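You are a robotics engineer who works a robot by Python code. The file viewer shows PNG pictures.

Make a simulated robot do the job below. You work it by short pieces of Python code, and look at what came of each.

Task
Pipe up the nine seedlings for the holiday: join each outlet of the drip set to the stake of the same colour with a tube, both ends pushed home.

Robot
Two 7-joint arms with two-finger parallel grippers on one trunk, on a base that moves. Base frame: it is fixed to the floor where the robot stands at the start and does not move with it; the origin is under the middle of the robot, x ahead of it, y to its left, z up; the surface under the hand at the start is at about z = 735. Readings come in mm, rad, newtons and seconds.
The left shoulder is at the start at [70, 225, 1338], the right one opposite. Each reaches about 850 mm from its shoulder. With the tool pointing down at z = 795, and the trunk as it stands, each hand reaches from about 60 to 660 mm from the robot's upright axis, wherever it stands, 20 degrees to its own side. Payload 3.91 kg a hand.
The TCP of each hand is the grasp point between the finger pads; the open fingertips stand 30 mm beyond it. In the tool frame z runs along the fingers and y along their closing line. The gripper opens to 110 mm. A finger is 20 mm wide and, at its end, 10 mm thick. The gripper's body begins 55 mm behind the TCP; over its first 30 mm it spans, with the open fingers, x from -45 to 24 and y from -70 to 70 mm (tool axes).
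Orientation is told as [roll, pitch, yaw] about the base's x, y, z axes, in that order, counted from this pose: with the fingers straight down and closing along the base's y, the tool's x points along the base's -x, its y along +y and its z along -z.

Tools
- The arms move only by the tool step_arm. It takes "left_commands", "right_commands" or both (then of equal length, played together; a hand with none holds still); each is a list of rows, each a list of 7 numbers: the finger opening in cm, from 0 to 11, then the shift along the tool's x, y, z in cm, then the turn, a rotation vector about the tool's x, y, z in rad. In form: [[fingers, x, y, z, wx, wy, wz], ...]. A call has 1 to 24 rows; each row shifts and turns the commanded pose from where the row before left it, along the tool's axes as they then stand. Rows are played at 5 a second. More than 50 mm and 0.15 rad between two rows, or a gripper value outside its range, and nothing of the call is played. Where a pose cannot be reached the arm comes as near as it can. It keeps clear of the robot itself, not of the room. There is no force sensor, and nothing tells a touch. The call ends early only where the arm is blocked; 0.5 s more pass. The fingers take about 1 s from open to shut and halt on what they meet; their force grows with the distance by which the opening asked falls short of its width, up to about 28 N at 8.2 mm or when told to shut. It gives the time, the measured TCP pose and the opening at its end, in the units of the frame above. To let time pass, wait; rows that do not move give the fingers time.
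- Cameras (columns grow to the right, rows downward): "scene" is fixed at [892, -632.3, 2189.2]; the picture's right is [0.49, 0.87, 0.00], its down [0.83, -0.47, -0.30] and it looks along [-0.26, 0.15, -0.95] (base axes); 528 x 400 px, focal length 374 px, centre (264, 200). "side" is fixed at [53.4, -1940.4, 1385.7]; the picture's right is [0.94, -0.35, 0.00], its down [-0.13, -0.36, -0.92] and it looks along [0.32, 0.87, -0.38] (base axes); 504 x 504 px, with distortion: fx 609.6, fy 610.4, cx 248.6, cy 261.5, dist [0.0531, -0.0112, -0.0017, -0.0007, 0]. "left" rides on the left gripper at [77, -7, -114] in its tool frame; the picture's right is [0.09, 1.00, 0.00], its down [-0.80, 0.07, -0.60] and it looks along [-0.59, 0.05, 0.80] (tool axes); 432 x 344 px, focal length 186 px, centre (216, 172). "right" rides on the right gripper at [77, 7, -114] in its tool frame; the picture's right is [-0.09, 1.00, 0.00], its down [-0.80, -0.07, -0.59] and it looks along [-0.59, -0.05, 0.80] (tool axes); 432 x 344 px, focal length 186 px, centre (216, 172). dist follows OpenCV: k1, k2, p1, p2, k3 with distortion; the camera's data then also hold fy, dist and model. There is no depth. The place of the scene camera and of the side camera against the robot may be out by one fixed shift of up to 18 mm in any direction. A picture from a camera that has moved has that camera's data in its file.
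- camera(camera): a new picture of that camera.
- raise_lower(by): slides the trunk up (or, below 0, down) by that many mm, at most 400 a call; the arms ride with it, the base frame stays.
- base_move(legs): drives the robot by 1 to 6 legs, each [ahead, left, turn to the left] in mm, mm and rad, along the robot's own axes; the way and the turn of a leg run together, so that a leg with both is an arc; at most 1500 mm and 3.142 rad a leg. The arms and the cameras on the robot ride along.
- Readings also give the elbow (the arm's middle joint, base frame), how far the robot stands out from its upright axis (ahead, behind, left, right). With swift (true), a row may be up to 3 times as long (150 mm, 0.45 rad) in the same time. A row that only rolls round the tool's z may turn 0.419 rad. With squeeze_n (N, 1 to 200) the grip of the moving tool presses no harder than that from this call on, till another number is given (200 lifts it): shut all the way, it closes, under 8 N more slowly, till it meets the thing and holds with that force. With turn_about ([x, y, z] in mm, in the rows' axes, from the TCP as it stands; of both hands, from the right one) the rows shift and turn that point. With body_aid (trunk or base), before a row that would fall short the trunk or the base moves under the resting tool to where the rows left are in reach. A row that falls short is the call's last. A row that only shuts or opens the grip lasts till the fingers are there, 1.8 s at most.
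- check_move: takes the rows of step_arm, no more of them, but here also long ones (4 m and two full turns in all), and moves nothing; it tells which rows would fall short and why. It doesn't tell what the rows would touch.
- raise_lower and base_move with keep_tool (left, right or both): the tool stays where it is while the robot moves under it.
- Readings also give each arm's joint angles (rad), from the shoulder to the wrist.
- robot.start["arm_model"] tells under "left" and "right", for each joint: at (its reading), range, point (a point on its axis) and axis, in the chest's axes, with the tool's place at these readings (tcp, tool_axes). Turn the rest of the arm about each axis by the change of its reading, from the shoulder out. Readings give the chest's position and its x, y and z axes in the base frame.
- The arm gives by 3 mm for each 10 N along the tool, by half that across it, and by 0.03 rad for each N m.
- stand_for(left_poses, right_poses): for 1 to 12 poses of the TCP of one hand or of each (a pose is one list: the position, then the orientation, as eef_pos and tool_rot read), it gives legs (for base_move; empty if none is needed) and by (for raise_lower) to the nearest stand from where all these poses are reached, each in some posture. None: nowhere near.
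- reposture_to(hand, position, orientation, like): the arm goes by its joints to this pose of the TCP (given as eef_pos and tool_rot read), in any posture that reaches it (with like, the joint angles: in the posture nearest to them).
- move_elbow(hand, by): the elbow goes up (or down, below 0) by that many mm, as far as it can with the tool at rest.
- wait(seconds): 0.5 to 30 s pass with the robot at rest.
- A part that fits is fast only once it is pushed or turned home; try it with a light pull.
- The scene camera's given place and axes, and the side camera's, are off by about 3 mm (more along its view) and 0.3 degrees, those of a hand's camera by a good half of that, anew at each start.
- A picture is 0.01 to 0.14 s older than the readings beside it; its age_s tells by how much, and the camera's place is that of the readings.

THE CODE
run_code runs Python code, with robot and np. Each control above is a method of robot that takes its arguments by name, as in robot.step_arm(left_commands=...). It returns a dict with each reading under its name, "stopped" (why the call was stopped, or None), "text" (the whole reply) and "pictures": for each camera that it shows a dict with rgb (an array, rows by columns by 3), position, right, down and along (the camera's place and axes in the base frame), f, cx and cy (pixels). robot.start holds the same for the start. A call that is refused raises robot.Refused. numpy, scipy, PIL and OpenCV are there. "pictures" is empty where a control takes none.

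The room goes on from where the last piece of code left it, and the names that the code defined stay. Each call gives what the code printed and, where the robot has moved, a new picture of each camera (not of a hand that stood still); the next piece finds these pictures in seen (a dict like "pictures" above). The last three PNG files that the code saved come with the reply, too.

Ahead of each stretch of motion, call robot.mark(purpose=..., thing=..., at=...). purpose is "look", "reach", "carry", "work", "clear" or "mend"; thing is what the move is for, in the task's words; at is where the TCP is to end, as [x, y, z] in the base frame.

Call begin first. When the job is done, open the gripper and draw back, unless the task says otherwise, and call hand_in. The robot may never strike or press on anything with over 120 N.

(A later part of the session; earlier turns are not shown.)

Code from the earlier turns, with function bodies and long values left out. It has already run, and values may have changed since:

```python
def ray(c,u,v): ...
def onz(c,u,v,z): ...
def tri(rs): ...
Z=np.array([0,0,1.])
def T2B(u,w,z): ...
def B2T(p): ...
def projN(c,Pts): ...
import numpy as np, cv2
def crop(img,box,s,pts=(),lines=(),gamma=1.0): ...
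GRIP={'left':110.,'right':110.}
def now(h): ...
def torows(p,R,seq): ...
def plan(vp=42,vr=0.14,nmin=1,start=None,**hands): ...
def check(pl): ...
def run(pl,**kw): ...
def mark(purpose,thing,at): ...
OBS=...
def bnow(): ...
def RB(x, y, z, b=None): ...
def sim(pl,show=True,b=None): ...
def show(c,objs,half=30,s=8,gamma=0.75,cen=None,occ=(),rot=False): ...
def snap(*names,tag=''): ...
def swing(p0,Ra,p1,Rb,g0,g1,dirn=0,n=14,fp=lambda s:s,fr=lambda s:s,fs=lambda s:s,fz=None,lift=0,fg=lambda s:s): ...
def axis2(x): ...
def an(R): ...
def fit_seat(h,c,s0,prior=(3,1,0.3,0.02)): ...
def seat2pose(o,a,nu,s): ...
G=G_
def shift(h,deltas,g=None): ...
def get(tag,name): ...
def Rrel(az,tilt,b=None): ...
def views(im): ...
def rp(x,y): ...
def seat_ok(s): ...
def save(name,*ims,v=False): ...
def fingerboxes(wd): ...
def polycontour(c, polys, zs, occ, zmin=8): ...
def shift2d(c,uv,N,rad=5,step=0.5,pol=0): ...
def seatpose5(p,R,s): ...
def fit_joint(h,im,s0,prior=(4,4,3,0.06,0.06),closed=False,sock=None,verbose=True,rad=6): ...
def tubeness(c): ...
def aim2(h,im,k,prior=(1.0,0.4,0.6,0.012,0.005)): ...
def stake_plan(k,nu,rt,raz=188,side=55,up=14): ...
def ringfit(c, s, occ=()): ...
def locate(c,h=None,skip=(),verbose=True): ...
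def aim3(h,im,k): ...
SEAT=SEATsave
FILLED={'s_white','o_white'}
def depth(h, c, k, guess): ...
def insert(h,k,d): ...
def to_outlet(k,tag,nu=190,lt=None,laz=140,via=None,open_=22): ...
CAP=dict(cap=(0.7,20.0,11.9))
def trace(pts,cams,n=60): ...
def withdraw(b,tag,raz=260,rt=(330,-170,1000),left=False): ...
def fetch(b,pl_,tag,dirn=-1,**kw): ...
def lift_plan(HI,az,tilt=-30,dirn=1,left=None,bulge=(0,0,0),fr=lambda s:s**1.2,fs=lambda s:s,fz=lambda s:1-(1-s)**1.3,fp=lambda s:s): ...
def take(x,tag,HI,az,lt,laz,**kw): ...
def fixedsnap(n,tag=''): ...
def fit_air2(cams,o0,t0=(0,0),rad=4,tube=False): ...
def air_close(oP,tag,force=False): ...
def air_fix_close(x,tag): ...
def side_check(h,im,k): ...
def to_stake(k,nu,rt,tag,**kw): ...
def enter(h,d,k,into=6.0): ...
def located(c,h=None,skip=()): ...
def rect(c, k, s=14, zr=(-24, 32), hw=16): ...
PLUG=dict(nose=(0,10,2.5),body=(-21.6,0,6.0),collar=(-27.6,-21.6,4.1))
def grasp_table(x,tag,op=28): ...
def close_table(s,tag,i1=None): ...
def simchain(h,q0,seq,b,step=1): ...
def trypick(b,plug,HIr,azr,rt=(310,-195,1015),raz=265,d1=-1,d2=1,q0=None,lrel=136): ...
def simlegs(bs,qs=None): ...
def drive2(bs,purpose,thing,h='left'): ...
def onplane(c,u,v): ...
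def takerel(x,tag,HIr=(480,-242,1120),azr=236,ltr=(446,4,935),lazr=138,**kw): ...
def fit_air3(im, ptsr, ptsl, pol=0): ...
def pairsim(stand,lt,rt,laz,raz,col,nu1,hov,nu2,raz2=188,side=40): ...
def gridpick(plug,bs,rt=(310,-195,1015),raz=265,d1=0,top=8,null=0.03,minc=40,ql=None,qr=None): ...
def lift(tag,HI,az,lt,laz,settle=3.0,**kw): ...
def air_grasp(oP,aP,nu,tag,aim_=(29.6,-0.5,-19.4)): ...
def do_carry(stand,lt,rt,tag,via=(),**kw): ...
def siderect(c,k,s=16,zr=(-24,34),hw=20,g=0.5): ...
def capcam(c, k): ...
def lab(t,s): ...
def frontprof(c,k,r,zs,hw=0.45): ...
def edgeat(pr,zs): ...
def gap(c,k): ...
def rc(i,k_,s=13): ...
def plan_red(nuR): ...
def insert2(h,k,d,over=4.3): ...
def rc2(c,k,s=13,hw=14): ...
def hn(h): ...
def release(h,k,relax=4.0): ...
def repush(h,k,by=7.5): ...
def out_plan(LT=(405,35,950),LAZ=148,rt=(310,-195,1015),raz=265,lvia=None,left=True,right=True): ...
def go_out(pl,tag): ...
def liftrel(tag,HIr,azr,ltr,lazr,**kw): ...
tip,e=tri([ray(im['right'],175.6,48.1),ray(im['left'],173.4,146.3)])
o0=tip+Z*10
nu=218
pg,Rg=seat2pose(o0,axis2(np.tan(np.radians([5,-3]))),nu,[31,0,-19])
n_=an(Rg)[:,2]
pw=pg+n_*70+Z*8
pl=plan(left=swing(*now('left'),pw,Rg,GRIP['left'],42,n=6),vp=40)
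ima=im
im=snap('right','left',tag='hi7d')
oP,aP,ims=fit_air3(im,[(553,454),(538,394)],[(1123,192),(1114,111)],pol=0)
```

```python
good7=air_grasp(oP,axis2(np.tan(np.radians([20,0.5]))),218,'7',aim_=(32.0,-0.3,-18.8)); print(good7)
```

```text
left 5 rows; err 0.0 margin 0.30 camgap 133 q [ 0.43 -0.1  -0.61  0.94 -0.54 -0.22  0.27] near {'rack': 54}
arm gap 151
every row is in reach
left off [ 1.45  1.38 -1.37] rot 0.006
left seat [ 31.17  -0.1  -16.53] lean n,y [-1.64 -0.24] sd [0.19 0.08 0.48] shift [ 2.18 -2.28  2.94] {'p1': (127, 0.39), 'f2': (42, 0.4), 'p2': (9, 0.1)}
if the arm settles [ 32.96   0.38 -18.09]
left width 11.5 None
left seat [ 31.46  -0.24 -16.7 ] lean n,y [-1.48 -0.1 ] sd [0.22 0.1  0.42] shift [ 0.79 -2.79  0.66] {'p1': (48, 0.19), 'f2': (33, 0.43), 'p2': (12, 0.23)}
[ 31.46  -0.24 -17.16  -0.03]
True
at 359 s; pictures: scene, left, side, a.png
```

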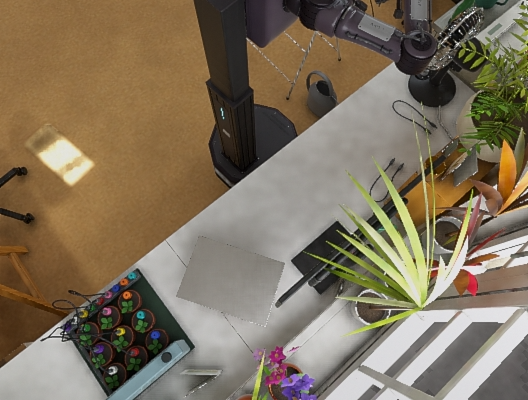

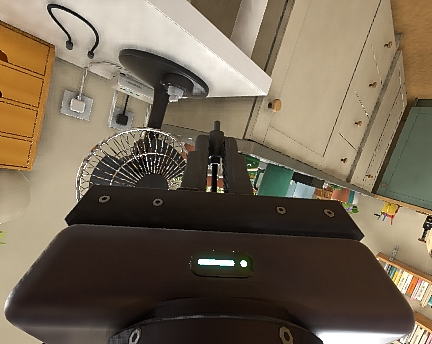

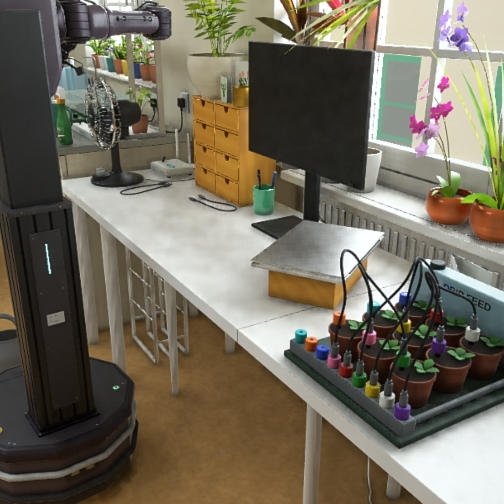

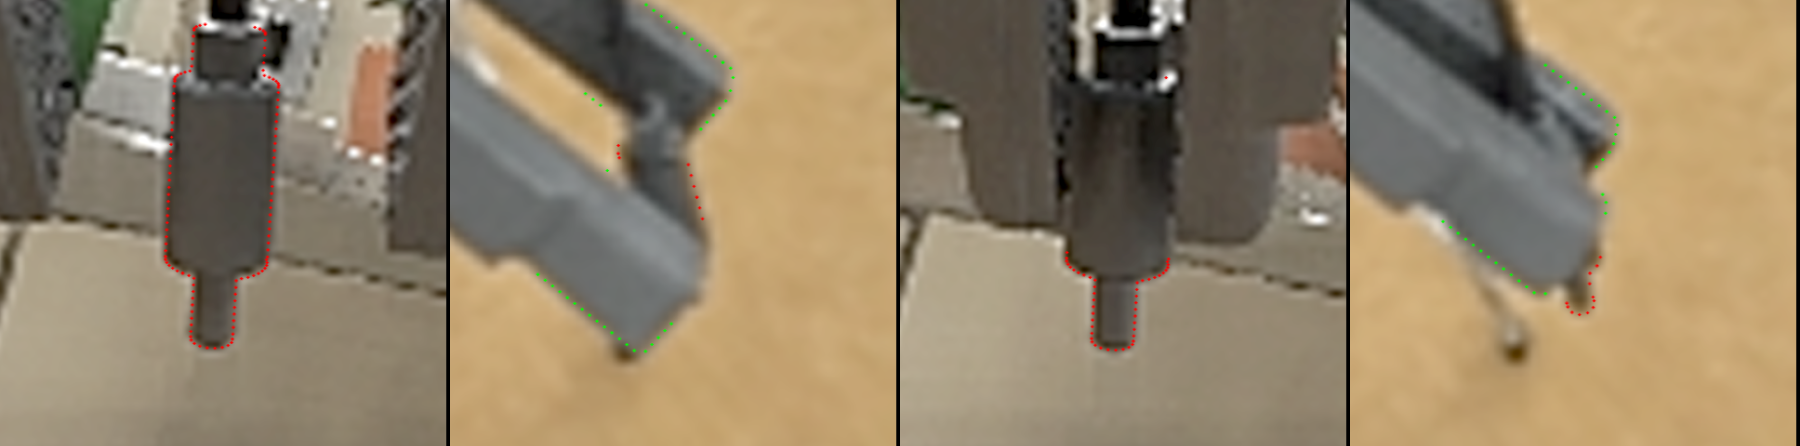

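```python
SEAT['left'][2]=-16.7; OBS['tubes']=((315,600),(-1370,-1160),(735,1025))
simlegs([(-80,-470,52)])
for st in ((-90,-900,-17),(-90,-930,-14)):
    for nu1 in (114,122):
        print(st,nu1); q=pairsim(st,(485,-1030,1010),(275,-1105,1055),110,190,'blue',nu1,(303,-1050,945),186)
```

```text
legs [[-268.95, 2.59, -0.75]] u -80 -2 {'left': {'rack': 96}, 'right': {'leaves': 34}}
(-90, -900, -17) 114
 carry left err 0.0 marg 0.23 camgap 142 q [ 0.89  0.43 -0.85  1.38 -1.23 -0.52  1.12] near {'rack': -50}
 carry right err 0.0 marg 0.20 camgap 161 q [ 1.62  0.83 -1.83  2.31 -1.05 -0.55  2.45] near {'leaves': 63}
 gap 132.0 plugs 227.0
 stake err 0.0 marg 0.32 camgap 150 q [ 1.02  0.19 -1.48  0.69 -0.46  0.06  1.03] near {'tank': 26, 'set': 52, 'tubes': 51, 'laptop': 32}
 hover err 0.0 marg 0.22 camgap 147 q [ 0.87  0.77 -1.66  2.07 -0.19 -0.99  1.5 ] near {'tubes': 38} gap 129.0 plugs 270.0
 outlet err 0.0 marg 0.47 camgap 142 q [ 0.41  0.8  -1.39  1.71  0.2  -0.58  0.99] near {'set': 8, 'tubes': 10}
(-90, -900, -17) 122
 carry left err 0.0 marg 0.23 camgap 142 q [ 0.89  0.43 -0.85  1.38 -1.23 -0.52  1.12] near {'rack': -50}
 carry right err 0.0 marg 0.20 camgap 161 q [ 1.62  0.83 -1.83  2.31 -1.05 -0.55  2.45] near {'leaves': 63}
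 gap 132.0 plugs 227.0
 stake err 0.0 marg 0.32 camgap 150 q [ 0.97  0.21 -1.39  0.79 -0.42 -0.12  1.08] near {'tank': 35, 'set': 52, 'tubes': 49, 'laptop': 34}
 hover err 0.0 marg 0.22 camgap 147 q [ 0.87  0.77 -1.66  2.07 -0.19 -0.99  1.5 ] near {'tubes': 38} gap 121.0 plugs 268.0
 outlet err 0.0 marg 0.47 camgap 142 q [ 0.41  0.8  -1.39  1.71  0.2  -0.58  0.99] near {'set': 8, 'tubes': 10}
(-90, -930, -14) 114
 carry left err 0.0 marg 0.23 camgap 143 q [ 0.9   0.43 -0.86  1.39 -1.24 -0.49  1.09] near {'rack': -50}
 carry right err 0.0 marg 0.17 camgap 161 q [ 1.65  0.76 -1.86  2.33 -1.1  -0.58  2.62] near {'leaves': 63}
 gap 132.0 plugs 227.0
 stake err 0.0 marg 0.31 camgap 151 q [ 1.03  0.19 -1.5   0.7  -0.47  0.09  1.01] near {'tank': 26, 'set': 52, 'tubes': 51, 'laptop': 32}
 hover err 0.0 marg 0.20 camgap 150 q [ 0.99  0.72 -1.79  2.08 -0.21 -1.07  1.66] near {'tubes': 38} gap 129.0 plugs 270.0
 outlet err 0.0 marg 0.46 camgap 143 q [ 0.54  0.79 -1.6   1.74  0.32 -0.67  1.08] near {'set': 8, 'tubes': 10}
(-90, -930, -14) 122
 carry left err 0.0 marg 0.23 camgap 143 q [ 0.9   0.43 -0.86  1.39 -1.24 -0.49  1.09] near {'rack': -50}
 carry right err 0.0 marg 0.17 camgap 161 q [ 1.65  0.76 -1.86  2.33 -1.1  -0.58  2.62] near {'leaves': 63}
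 gap 132.0 plugs 227.0
 stake err 0.0 marg 0.31 camgap 151 q [ 0.97  0.22 -1.41  0.81 -0.43 -0.1   1.06] near {'tank': 35, 'set': 52, 'tubes': 49, 'laptop': 34}
 hover err 0.0 marg 0.20 camgap 150 q [ 0.99  0.72 -1.79  2.08 -0.21 -1.07  1.66] near {'tubes': 38} gap 121.0 plugs 268.0
 outlet err 0.0 marg 0.46 camgap 143 q [ 0.54  0.79 -1.6   1.74  0.32 -0.67  1.08] near {'set': 8, 'tubes': 10}
at 359 s; pictures: none, as the robot has not moved
```

```python
drive2([(-80,-470,52)],'carry','tube','left')
STAND=np.array([-90,-905,-16,bnow()[3]])
im=do_carry(STAND,(485,-1030,1005),(280,-1095,1050),'7',via=[(-115,-680,16)],laz=112,raz=190,lti=-33)
```

```text
legs [[-268.95, 2.59, -0.75]] u -80 -2 {'left': {'rack': 96}, 'right': {'leaves': 34}}
None
left [ 393.27 -151.42  883.7 ] az,tilt [175.42 -61.27] w 11.4 q [ 0.39 -0.13 -0.55  0.96 -0.55 -0.26  0.22] elb [ -98.59 -205.66 1078.2 ]
right [ 382.39 -260.97 1120.7 ] az,tilt [-72.   -30.08] w 11.7 q [ 1.49  1.39 -1.44  2.13 -1.1   0.12  1.37] elb [ 412.29 -675.8  1337.5 ]
base [ -80.69 -471.39] 52.2 chest [ -79.21 -470.55 1340.4 ] t 362.0
left 9 rows; err 0.0 margin 0.25 camgap 139 q [ 0.75  0.36 -0.66  1.4  -1.22 -0.64  0.99] near {}
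right 9 rows; err 0.0 margin 0.21 camgap 161 q [ 1.61  0.78 -1.84  2.29 -1.07 -0.57  2.5 ] near {}
arm gap 94
every row is in reach
plug gap [250, 233, 221, 213, 209, 208, 211, 216, 219]
left {}
right {'leaves': 106, 'tubes': 60}
leg [-149.11 -431.95   -1.19] u range -90.0 -20.0 end [ -90.  -905.   -16.  1340.4]
left off [-1.68 -0.72  1.8 ] rot 0.006
right off [-0.4  -2.47 -0.8 ] rot 0.004
legs [[-145.6, -156.87, -0.63], [25.33, -227.95, -0.56]] u -115 -78 {'left': {}, 'right': {'tubes': 63}}
None
left [  488.03 -1030.99  1005.6 ] az,tilt [112.51 -33.23] w 11.4 q [ 0.58  0.14 -0.29  1.41 -1.35 -0.93  0.8 ] elb [ 222.63 -725.52 1100.7 ]
right [  282.95 -1101.85  1048.7 ] az,tilt [-169.26  -30.08] w 11.7 q [ 1.37  0.83 -1.58  2.31 -1.22 -0.64  2.45] elb [   73.26 -1405.78  1295.  ]
base [ -87.3  -914.12] -15.2 chest [ -80.53 -914.87 1338.2 ] t 369.2
left seat a,y,n [ 31.64  -0.38 -16.7 ] lean -1.6 sd [0.17 0.12 0.1 ] (47, 0.42018398402679674)
right seat a,y,n [ 32.67   0.1  -22.76] lean 0.7 sd [0.2  0.14 0.1 ] (38, 0.462340670469435)
{'left': array([ 31.46,  -0.24, -16.7 ,  -0.03]), 'right': array([ 32.62,  -0.12, -22.76,   0.01])}
at 369 s; pictures: scene, right, left, side, a.png
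```

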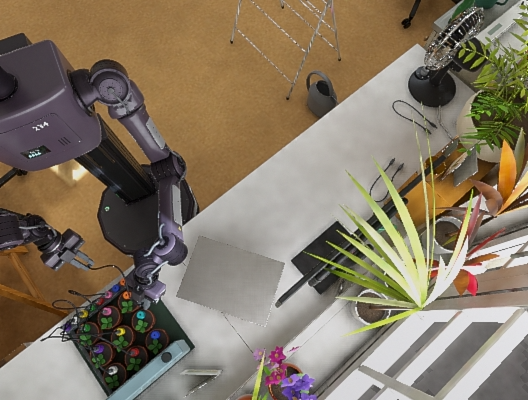

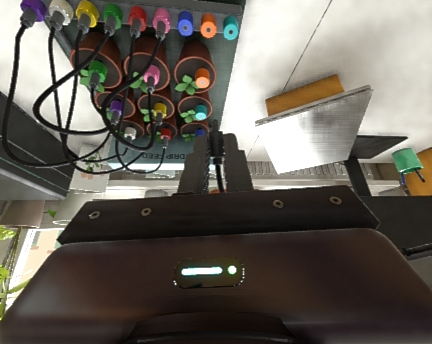

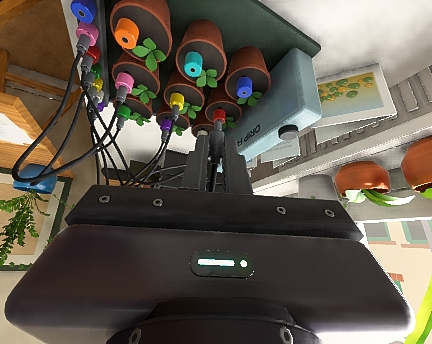

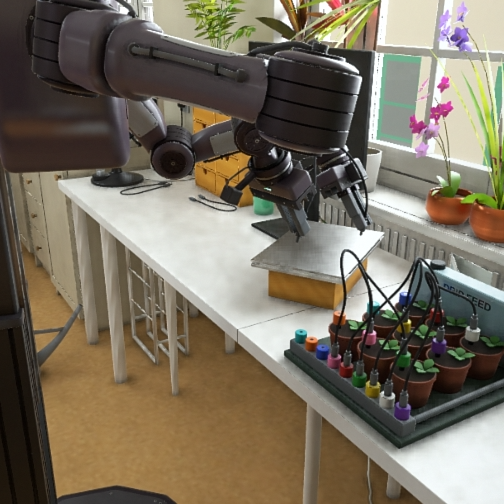

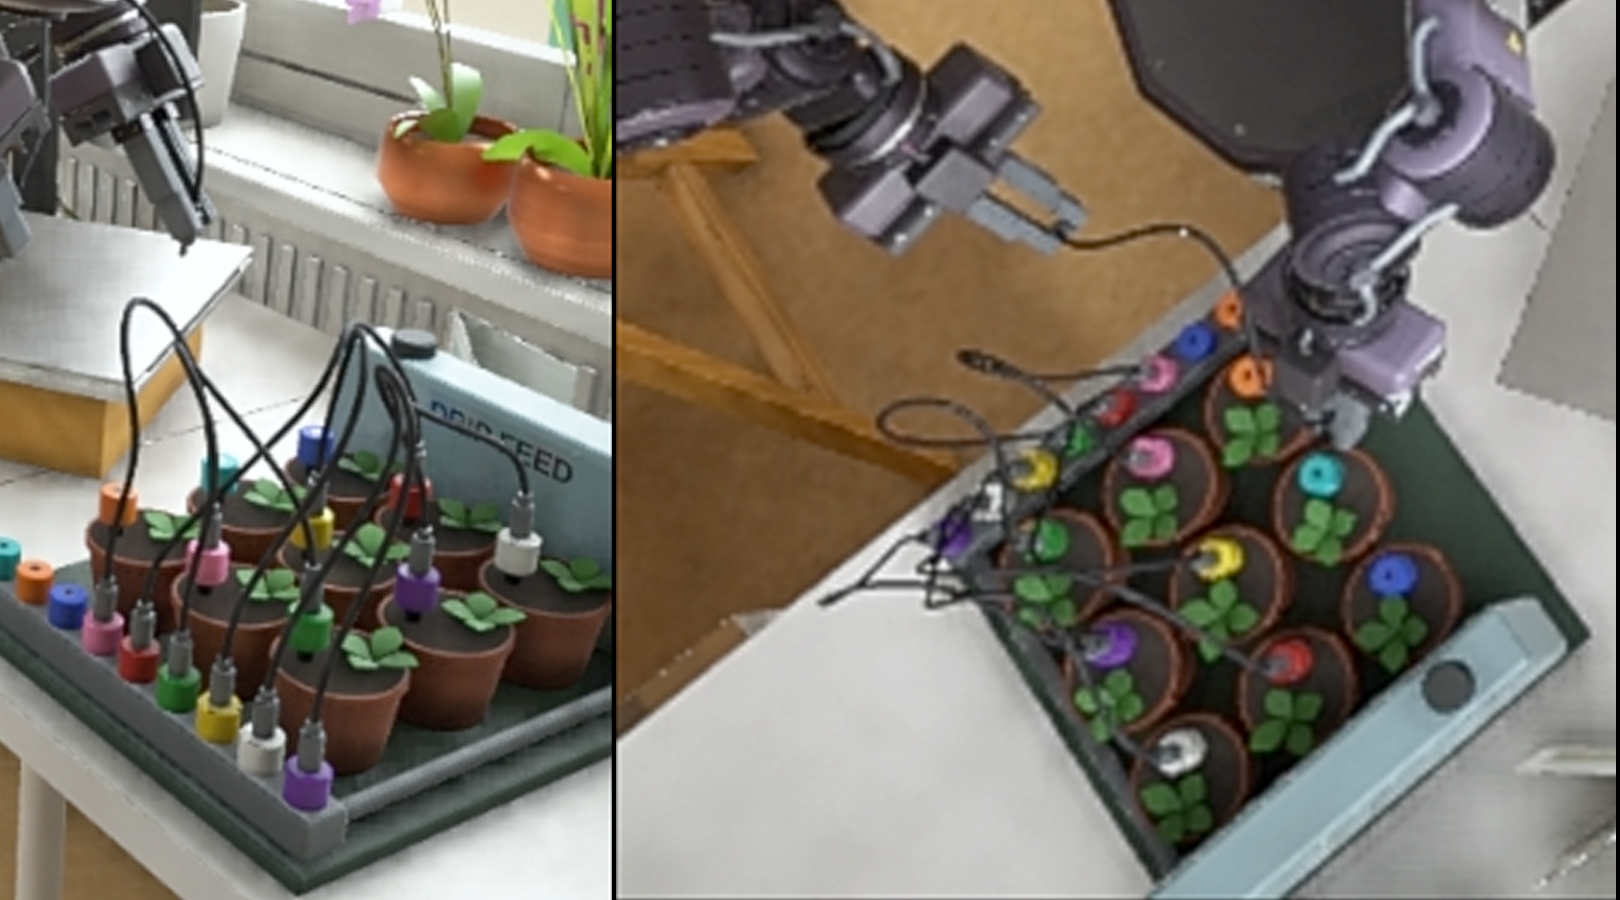

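```python
for z_ in (1100,1150): print(B2T(onz(im['scene'],(1185-616)/5,220+230/5,z_)).round())
k='s_blue'
im,d=to_stake(k,120,(303,-1052,945),'7',raz=188,side=18,up=22)
cw=located(im['right'],'right'); t,e=siderect(cw,k); print(an(now('left')[1])[:,2]@e); save('b.png',t)
```

```text
[  372. -1024.  1100.]
[  390. -1013.  1150.]
left 8 rows; err 0.0 margin 0.23 camgap 125 q [ 0.74  0.14 -0.76  0.85 -0.6  -0.39  0.53] near {'tank': 44, 'set': 69, 'tubes': 50, 'laptop': 50}
right 8 rows; err 0.0 margin 0.23 camgap 152 q [ 1.06  0.75 -1.85  2.1  -0.21 -1.02  1.69] near {'tubes': 36}
arm gap 121
every row is in reach
plug gap [223, 227, 233, 239, 247, 255, 260, 263]
left off [0.46 0.52 0.55] rot 0.005
right off [0.28 2.11 0.5 ] rot 0.004
left seat a,y,n [ 32.17  -0.45 -16.7 ] lean -1.6 sd [0.24 0.15 0.1 ] (42, 0.5593575013551959)
left pose error [ 0.1  -0.89 -1.56] [-0.03 -0.15 -0.09] sd [0.25 0.64 0.43] {'s_teal': (0.1, -0.0), 's_blue': (-0.2, -0.0)}
tip to hole: y -0.50 n 0.68 down 6.52 axis lean [ 0.2  -0.01]
two-view: seat [ 32.53  -0.41 -16.48] y -0.24 n 1.90 down 4.83
-0.804205582913936
at 372 s; pictures: scene, right, left, side, a.png, b.png
```

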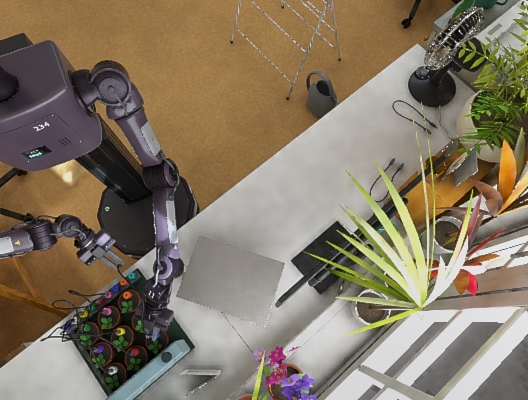

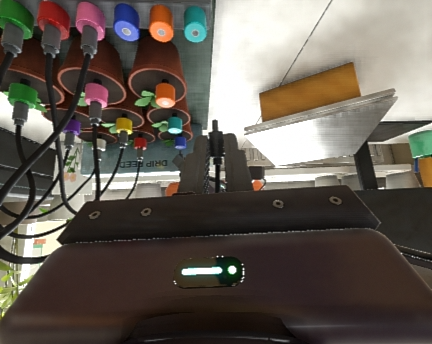

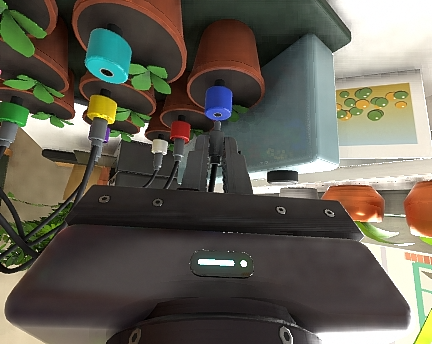

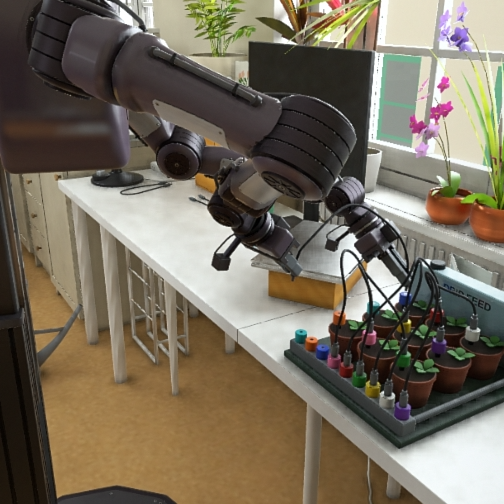

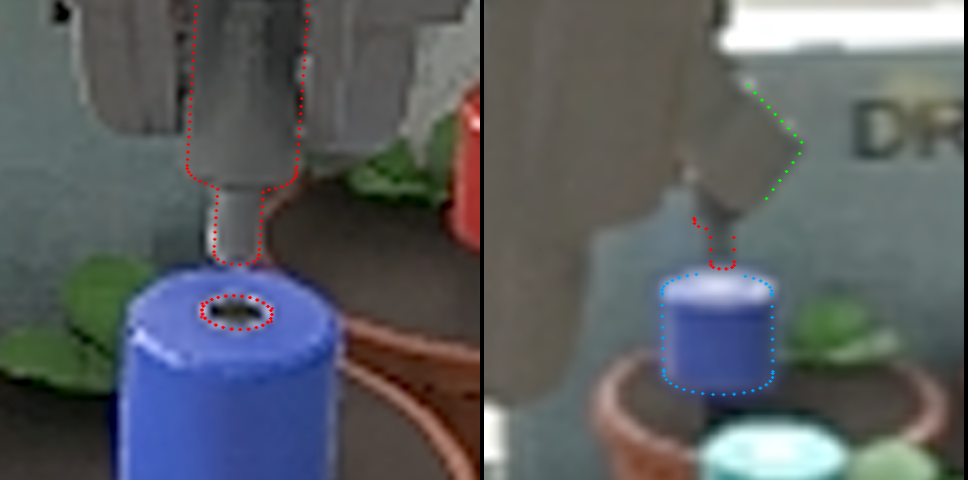

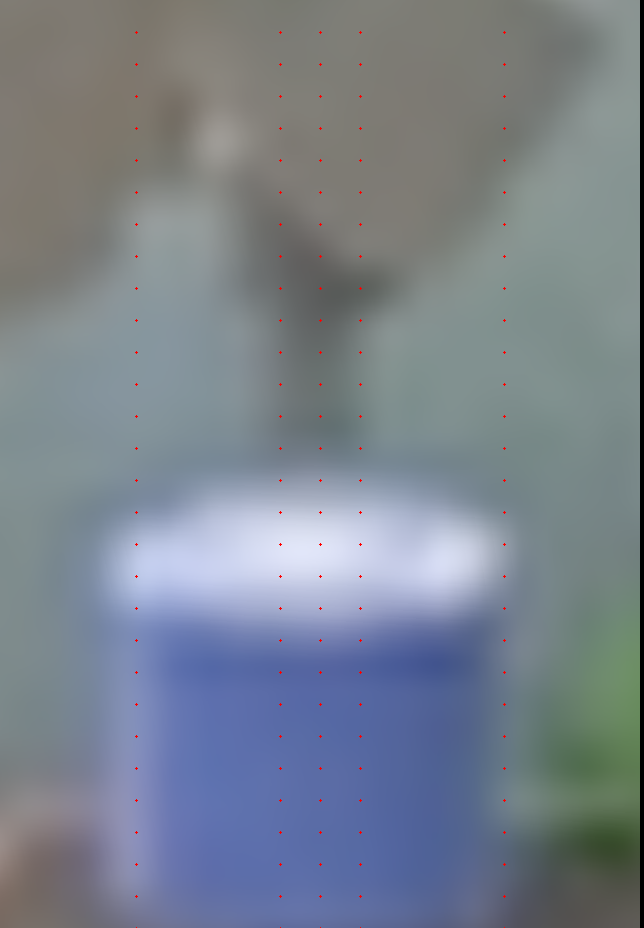

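```python
def home(h,k,dep,over=4.5):
    v=-Z*(10-dep+over)-hn(h)*(over+1.0)/3; run(shift(h,[v*f for f in (0.33,0.3,0.22,0.15)]))
    im=snap(h,tag='home'); return depth(h,im[h],k,10)
def insert2(h,k,d,over=4.5,ref=None):
    dep,t1=enter(h,d,k); T=[t1]
    if dep<1.8: print('NOT IN'); return False,T
    dep2,t2=home(h,k,dep,over=over); c=get('home',h); T.append(rc2(c,k))
    if ref: T.append(rc2(c,ref))
    if dep2<8.8: print('NOT HOME'); return False,T
    FILLED.add(k); return True,T
okk,T=insert2('left',k,d,ref='s_yellow'); save('a.png',*T); print(okk)
```

```text
left off [ 0.64 -1.54  0.92] rot 0.004
depth 4.3 (sd 0.7, 1 sockets) y -0.0 n 0.3
left off [-2.25  2.64  3.49] rot 0.004
depth 10.5 (sd 0.6, 1 sockets) y -0.5 n -0.1
True
at 376 s; pictures: scene, left, side, a.png
```

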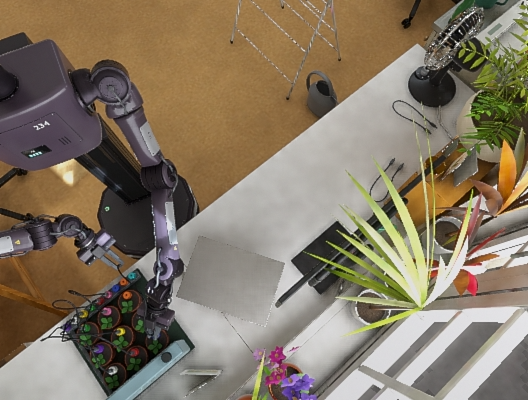

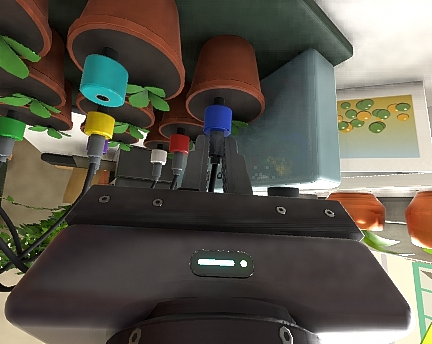

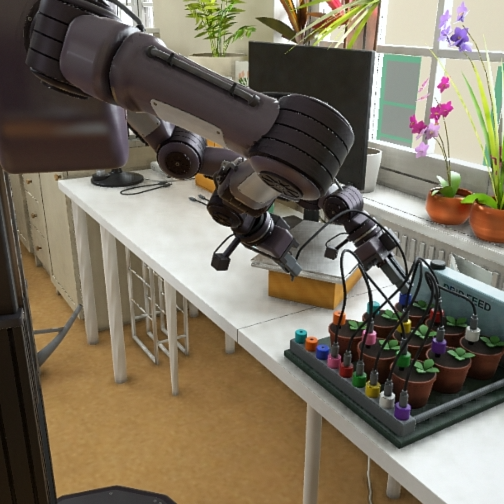

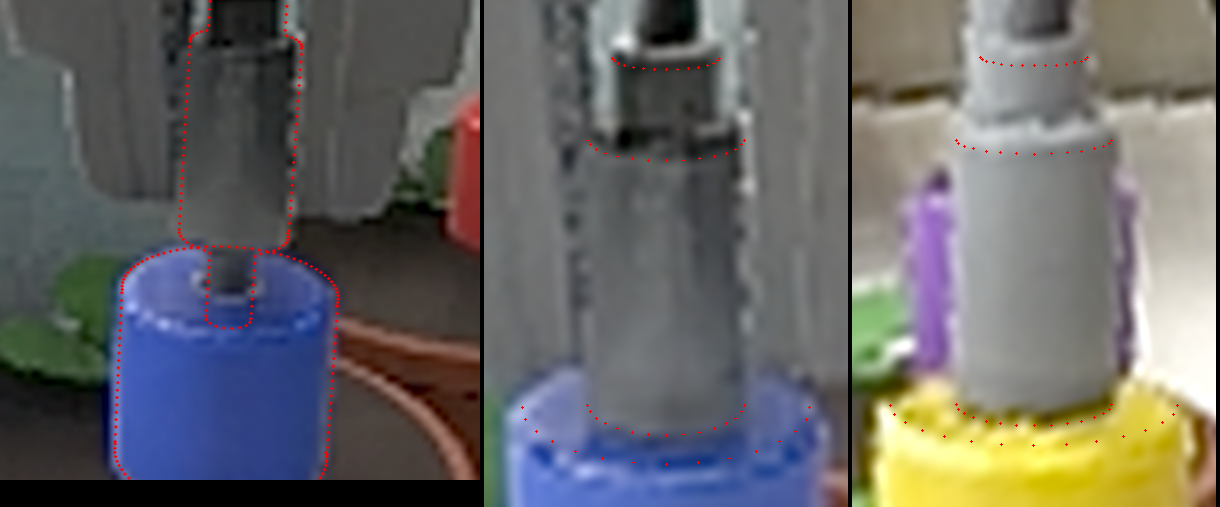

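```python
def to_outlet2(k,tag,nu=186,via=(-15,0,0),LT=(405,60,950),LAZ=146,lvia=(0,45,10),ks=None):
    cl=release('left',ks); 
    p,R=now('left'); n_=an(R)[:,2]; p1=p+n_*40+Z*20
    w_=swing(p1,R,RB(*LT),Rrel(LAZ,-45),22,42,n=8,fz=lambda s:1-(1-s)**2,fr=lambda s:s**1.5,fs=lambda s:s**1.5)
    wl=[(p1,R,22)]+[(q+T2B(*lvia)*np.sin(np.pi*(i+1)/8),Rq,g) for i,(q,Rq,g) in enumerate(w_)]
    ph,Rh=seat2pose(G[k]+Z*17,-Z,nu,SEAT['right']); pv=ph+Z*20+T2B(*via)
    wr=swing(*now('right'),pv,Rh,0,0,n=6,fp=lambda s:1-(1-s)**1.5,fz=lambda s:s**1.2)+[(ph+Z*5,Rh,0),(ph,Rh,0)]
    pl=plan(left=wl,right=wr,vp=32); sim(pl); r=check(pl); save('b.png',rc2(cl,ks))
    if 'every row' not in r['text']: return None,None
    mark('carry','tube',ph); run(pl); im=snap('right','left',tag='hovr'+tag)
    s,i1=fit_seat('right',im['right'],SEAT['right'],prior=(1.0,0.4,0.1,0.005))
    d,t=aim3('right',im,k); t2_,e=siderect(located(im['left']),k,s=8); print('side dir',an(now('right')[1])[:,2]@e); save('a.png',t,i1,t2_); return im,d
k='o_blue'
im,d=to_outlet2(k,'7',nu=191,ks='s_blue')
```

```text
left off [ 0.58 -1.64 -3.8 ] rot 0.002
left width 22.2 None
left 11 rows; err 0.0 margin 0.35 camgap 132 q [ 0.03  0.8  -0.81  2.16 -0.2  -0.81  0.78] near {'tank': 49, 'set': 60, 'tubes': 64, 'laptop': 40}
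right 11 rows; err 0.0 margin 0.42 camgap 149 q [ 0.82  0.87 -1.86  1.8   0.25 -0.6   1.23] near {'set': 25, 'tubes': 7}
arm gap 109
every row is in reach
left off [0.6  1.06 1.9 ] rot 0.007
right off [-1.07 -1.18 -0.72] rot 0.005
right seat a,y,n [ 33.67   0.09 -22.75] lean 0.7 sd [0.25 0.18 0.1 ] (40, 0.5138459294009726)
right pose error [-0.    0.2   0.15] [ 0.31  0.05 -0.1 ] sd [0.71 0.47 0.41] {'o_teal': (0.0, 0.1), 'o_orange': (-0.0, -0.0), 'o_blue': (0.0, -0.1)}
tip to hole: y 0.64 n -1.25 down 6.42 axis lean [-0.06  0.21]
side dir 0.9818200857027616
at 382 s; pictures: scene, right, left, side, b.png, a.png
```

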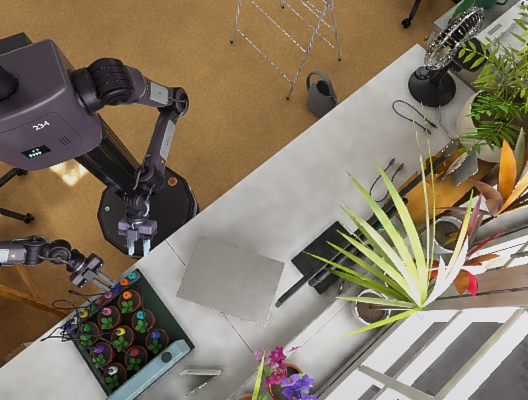

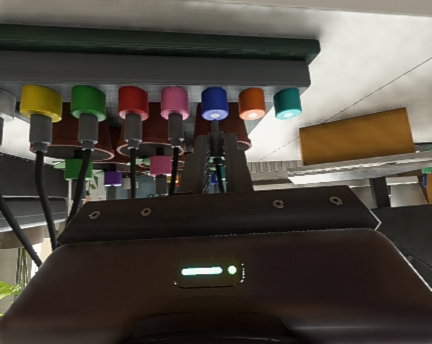

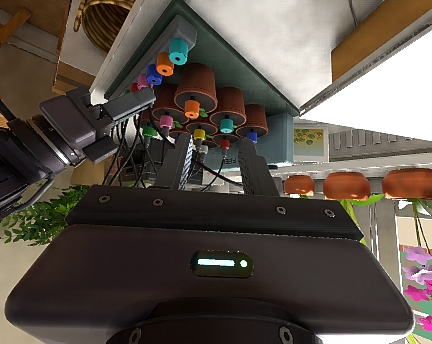

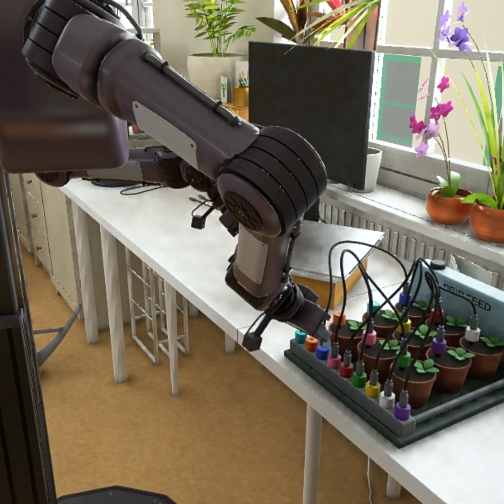

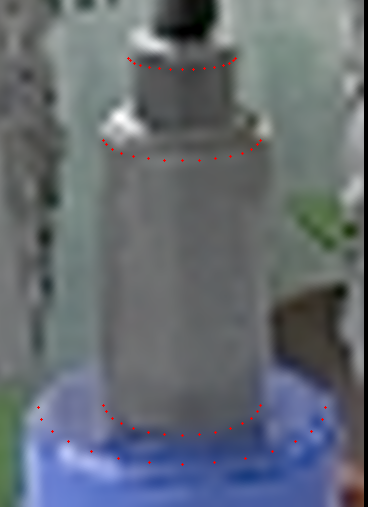

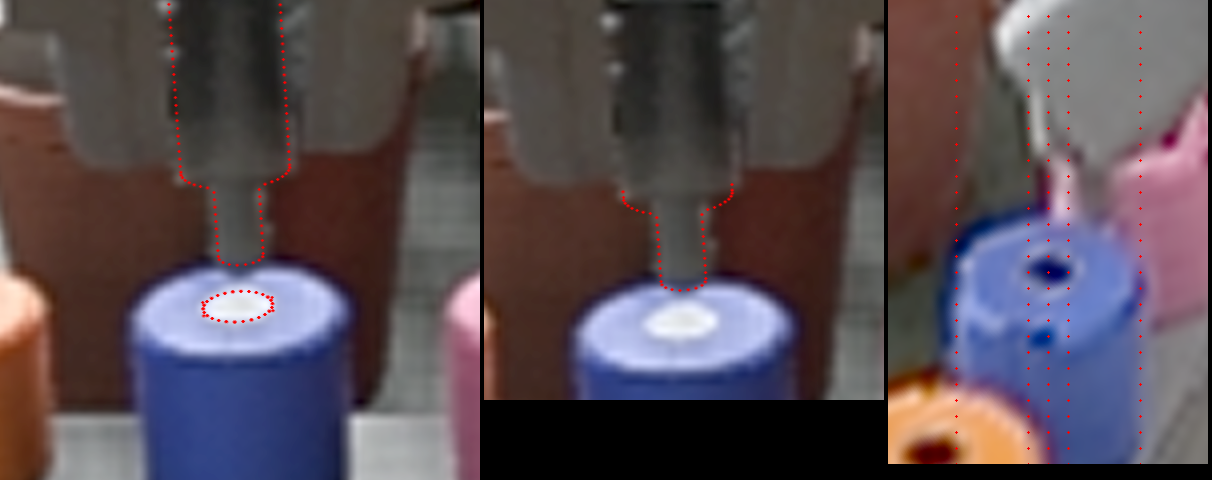

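```python
x,cov,T=fit_joint('right',im,SEAT['right'],prior=(1.0,0.4,1.0,0.06,0.005),closed=True,sock=G[k],rad=4)
c=im['right']; F=an(c['tR']); o_,a_=seatpose5(c['tp'],c['tR'],x[:5]); d2=G[k]+x[8:11]-(o_+a_*10); print('two-view',d2@F,'pnp',d@F)
uv=projN(im['left'],G[k][None]+Z*10)[0]
t,e=siderect(capcam(im['left'],k)[0],k,s=16,zr=(-12,34),g=0.8)
cg=get('grip7','right')
save('a.png',*T,t); save('b.png',crop(cg['rgb'],(196,110,236,170),10,gamma=0.6)[::-1,::-1],crop(c['rgb'],(196,110,236,170),10,gamma=0.6)[::-1,::-1],crop(im['left']['rgb'],(uv[0]-14,uv[1]-18,uv[0]+14,uv[1]+18),18,gamma=0.8)[::-1,::-1])
```

```text
right seat [ 33.1    0.15 -22.06] lean n,y [3.75 0.02] sd [0.27 0.16 0.49] shift [-0.11 -1.03  1.07] {'p1': (50, 0.48), 's1': (119, 0.28), 'f2': (21, 0.66), 'p2': (28, 0.54), 's2': (57, 0.36)}
two-view [ 6.65  0.4  -3.23] pnp [ 6.44  0.64 -1.18]
at 382 s; pictures: a.png, b.png
```

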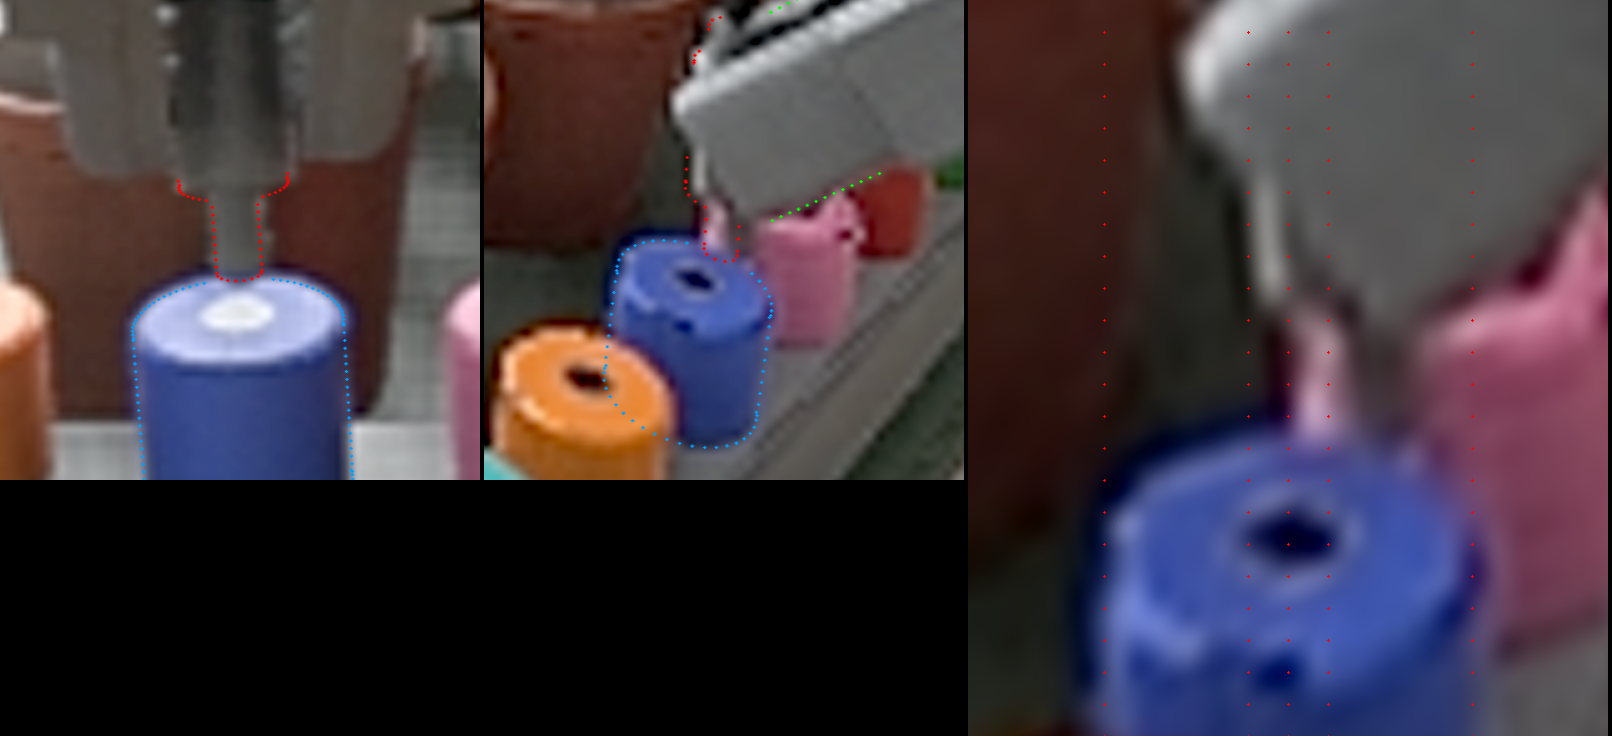

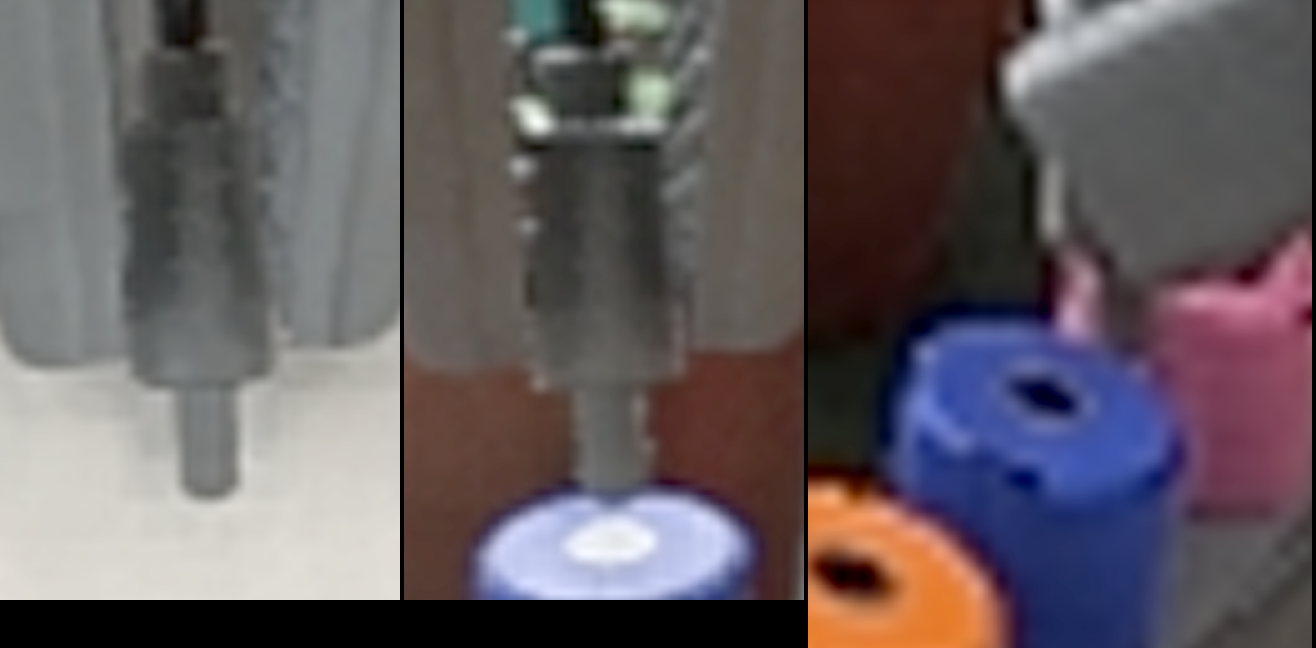

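```python
x,cov,T=fit_joint('right',im,[32.6,0.1,-20.3,0.125],prior=(1.0,0.4,0.7,0.03,0.005),closed=True,sock=G[k],rad=1.5)
o_,a_=seatpose5(c['tp'],c['tR'],x[:5]); d2=G[k]+x[8:11]-(o_+a_*10); print('two-view',d2@F)
cr=located(im['right'],'right'); o3,a3=seatpose5(cr['tp'],cr['tR'],x[:5]); d3=G[k]-(o3+a3*10); print('pnp with this seat',d3@F)
cl=capcam(im['left'],k)[0]
save('a.png',*T,show(cl,[(o3,a3,PLUG),(G[k],-Z,CAP)],half=18,s=14,rot=True,cen=projN(cl,(o3+a3*3)[None])[0]))
```

```text
right seat [ 32.26   0.26 -19.98] lean n,y [ 8.18 -0.01] sd [0.24 0.15 0.43] shift [ 0.26 -0.95  0.88] {'p1': (51, 0.47), 's1': (118, 0.27), 'f2': (21, 0.65), 'p2': (24, 0.35), 's2': (57, 0.36)}
two-view [ 7.4   0.3  -5.77]
pnp with this seat [ 6.9   0.26 -5.27]
at 382 s; pictures: a.png
```

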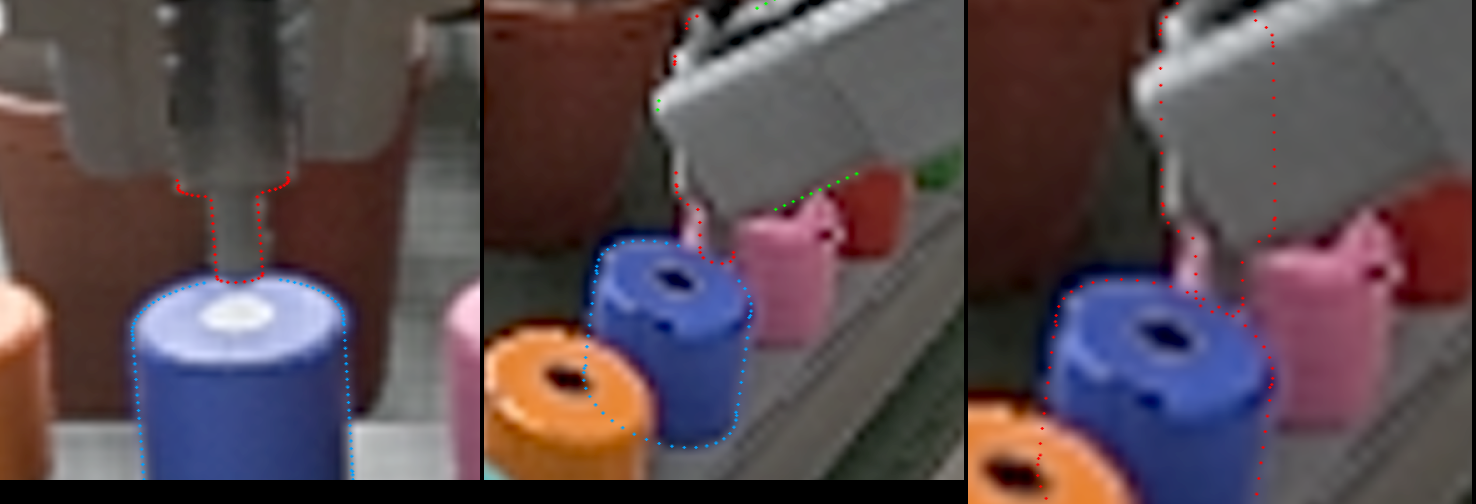

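```python
SEAT['right']=x[:4].copy()
ph,Rh=seat2pose(G[k]+Z*15.5,-Z,191,SEAT['right']); seq=swing(cr['tp'],cr['tR'],ph,Rh,0,0,n=2)
mark('work','tube',ph); run({'right':(torows(cr['tp'],cr['tR'],seq),seq)})
im=snap('right','left',tag='hovr7b')
x,cov,T=fit_joint('right',im,SEAT['right'],prior=(1.0,0.4,0.7,0.02,0.005),closed=True,sock=G[k],rad=1.5)
c=im['right']; F=an(c['tR']); o_,a_=seatpose5(c['tp'],c['tR'],x[:5]); d2=G[k]+x[8:11]-(o_+a_*10); print('two-view',d2@F)
d,t=aim3('right',im,k); t3,e=siderect(capcam(im['left'],k)[0],k,s=12,zr=(-12,30),g=0.8)
save('a.png',*T,t3)
```

```text
right off [1.18 1.15 1.34] rot 0.004
right seat [ 32.78   0.37 -19.59] lean n,y [8.12 0.02] sd [0.24 0.15 0.42] shift [-0.1  -1.74 -0.37] {'p1': (50, 0.46), 's1': (130, 0.3), 'f2': (20, 0.66), 'p2': (20, 0.45), 's2': (56, 0.27)}
two-view [5.3  0.36 1.41]
right pose error [-0.18 -1.19 -0.98] [ 0.    0.06 -0.06] sd [0.8  0.5  0.35] {'o_teal': (0.1, 0.1), 'o_orange': (-0.1, -0.0), 'o_blue': (-0.0, -0.1)}
tip to hole: y 0.31 n 1.02 down 5.91 axis lean [ 0.13 -0.15]
at 383 s; pictures: scene, right, side, a.png
```

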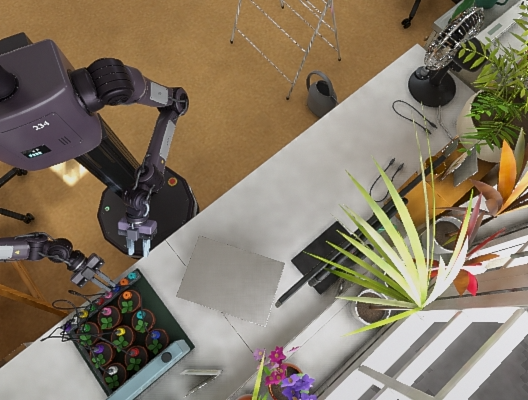

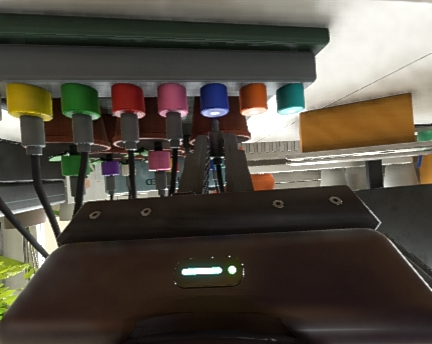

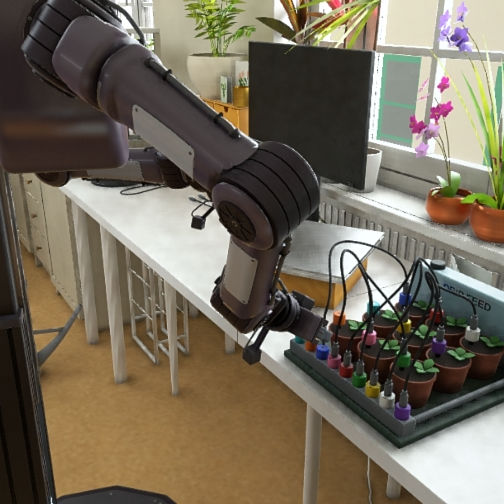

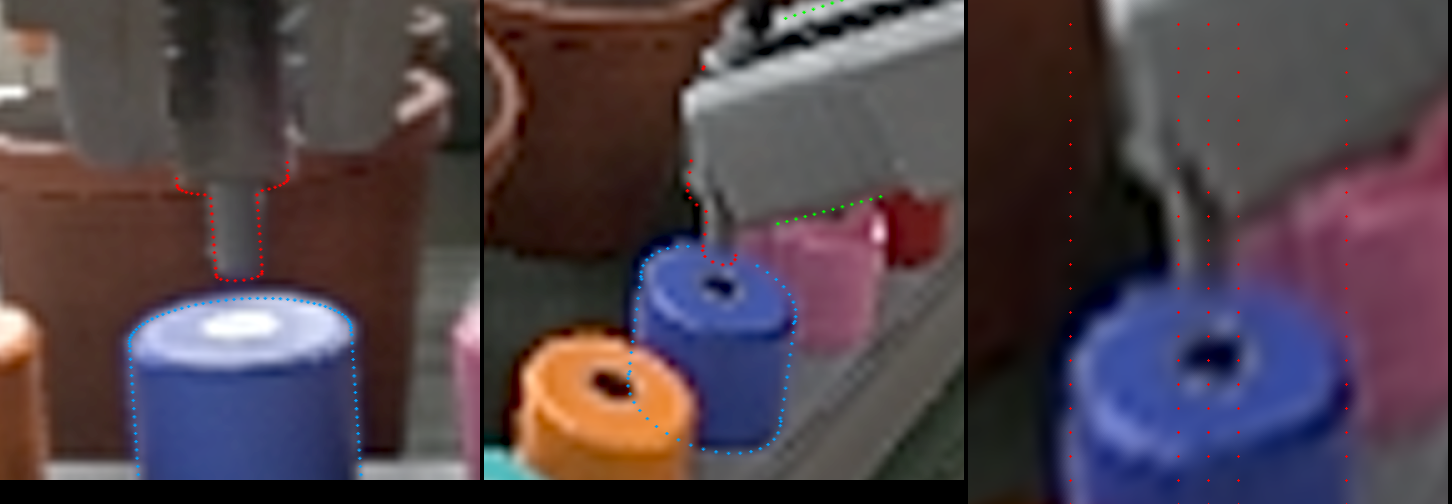

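```python
d=d*[1,1,0]*0.85-Z*5.5
okk,T=insert2('right',k,d,ref='o_pink'); T.append(rc2(get('home','right'),'o_red')); save('a.png',*T); print(okk)
```

```text
right off [-0.94 -1.26  0.5 ] rot 0.003
depth 3.6 (sd 0.4, 2 sockets) y -0.5 n -0.5
right off [-1.12  0.54  3.9 ] rot 0.010
no sockets
depth 10.8 (sd 1.0, 0 sockets) y -0.8 n 0.7
True
at 385 s; pictures: scene, right, side, a.png
```

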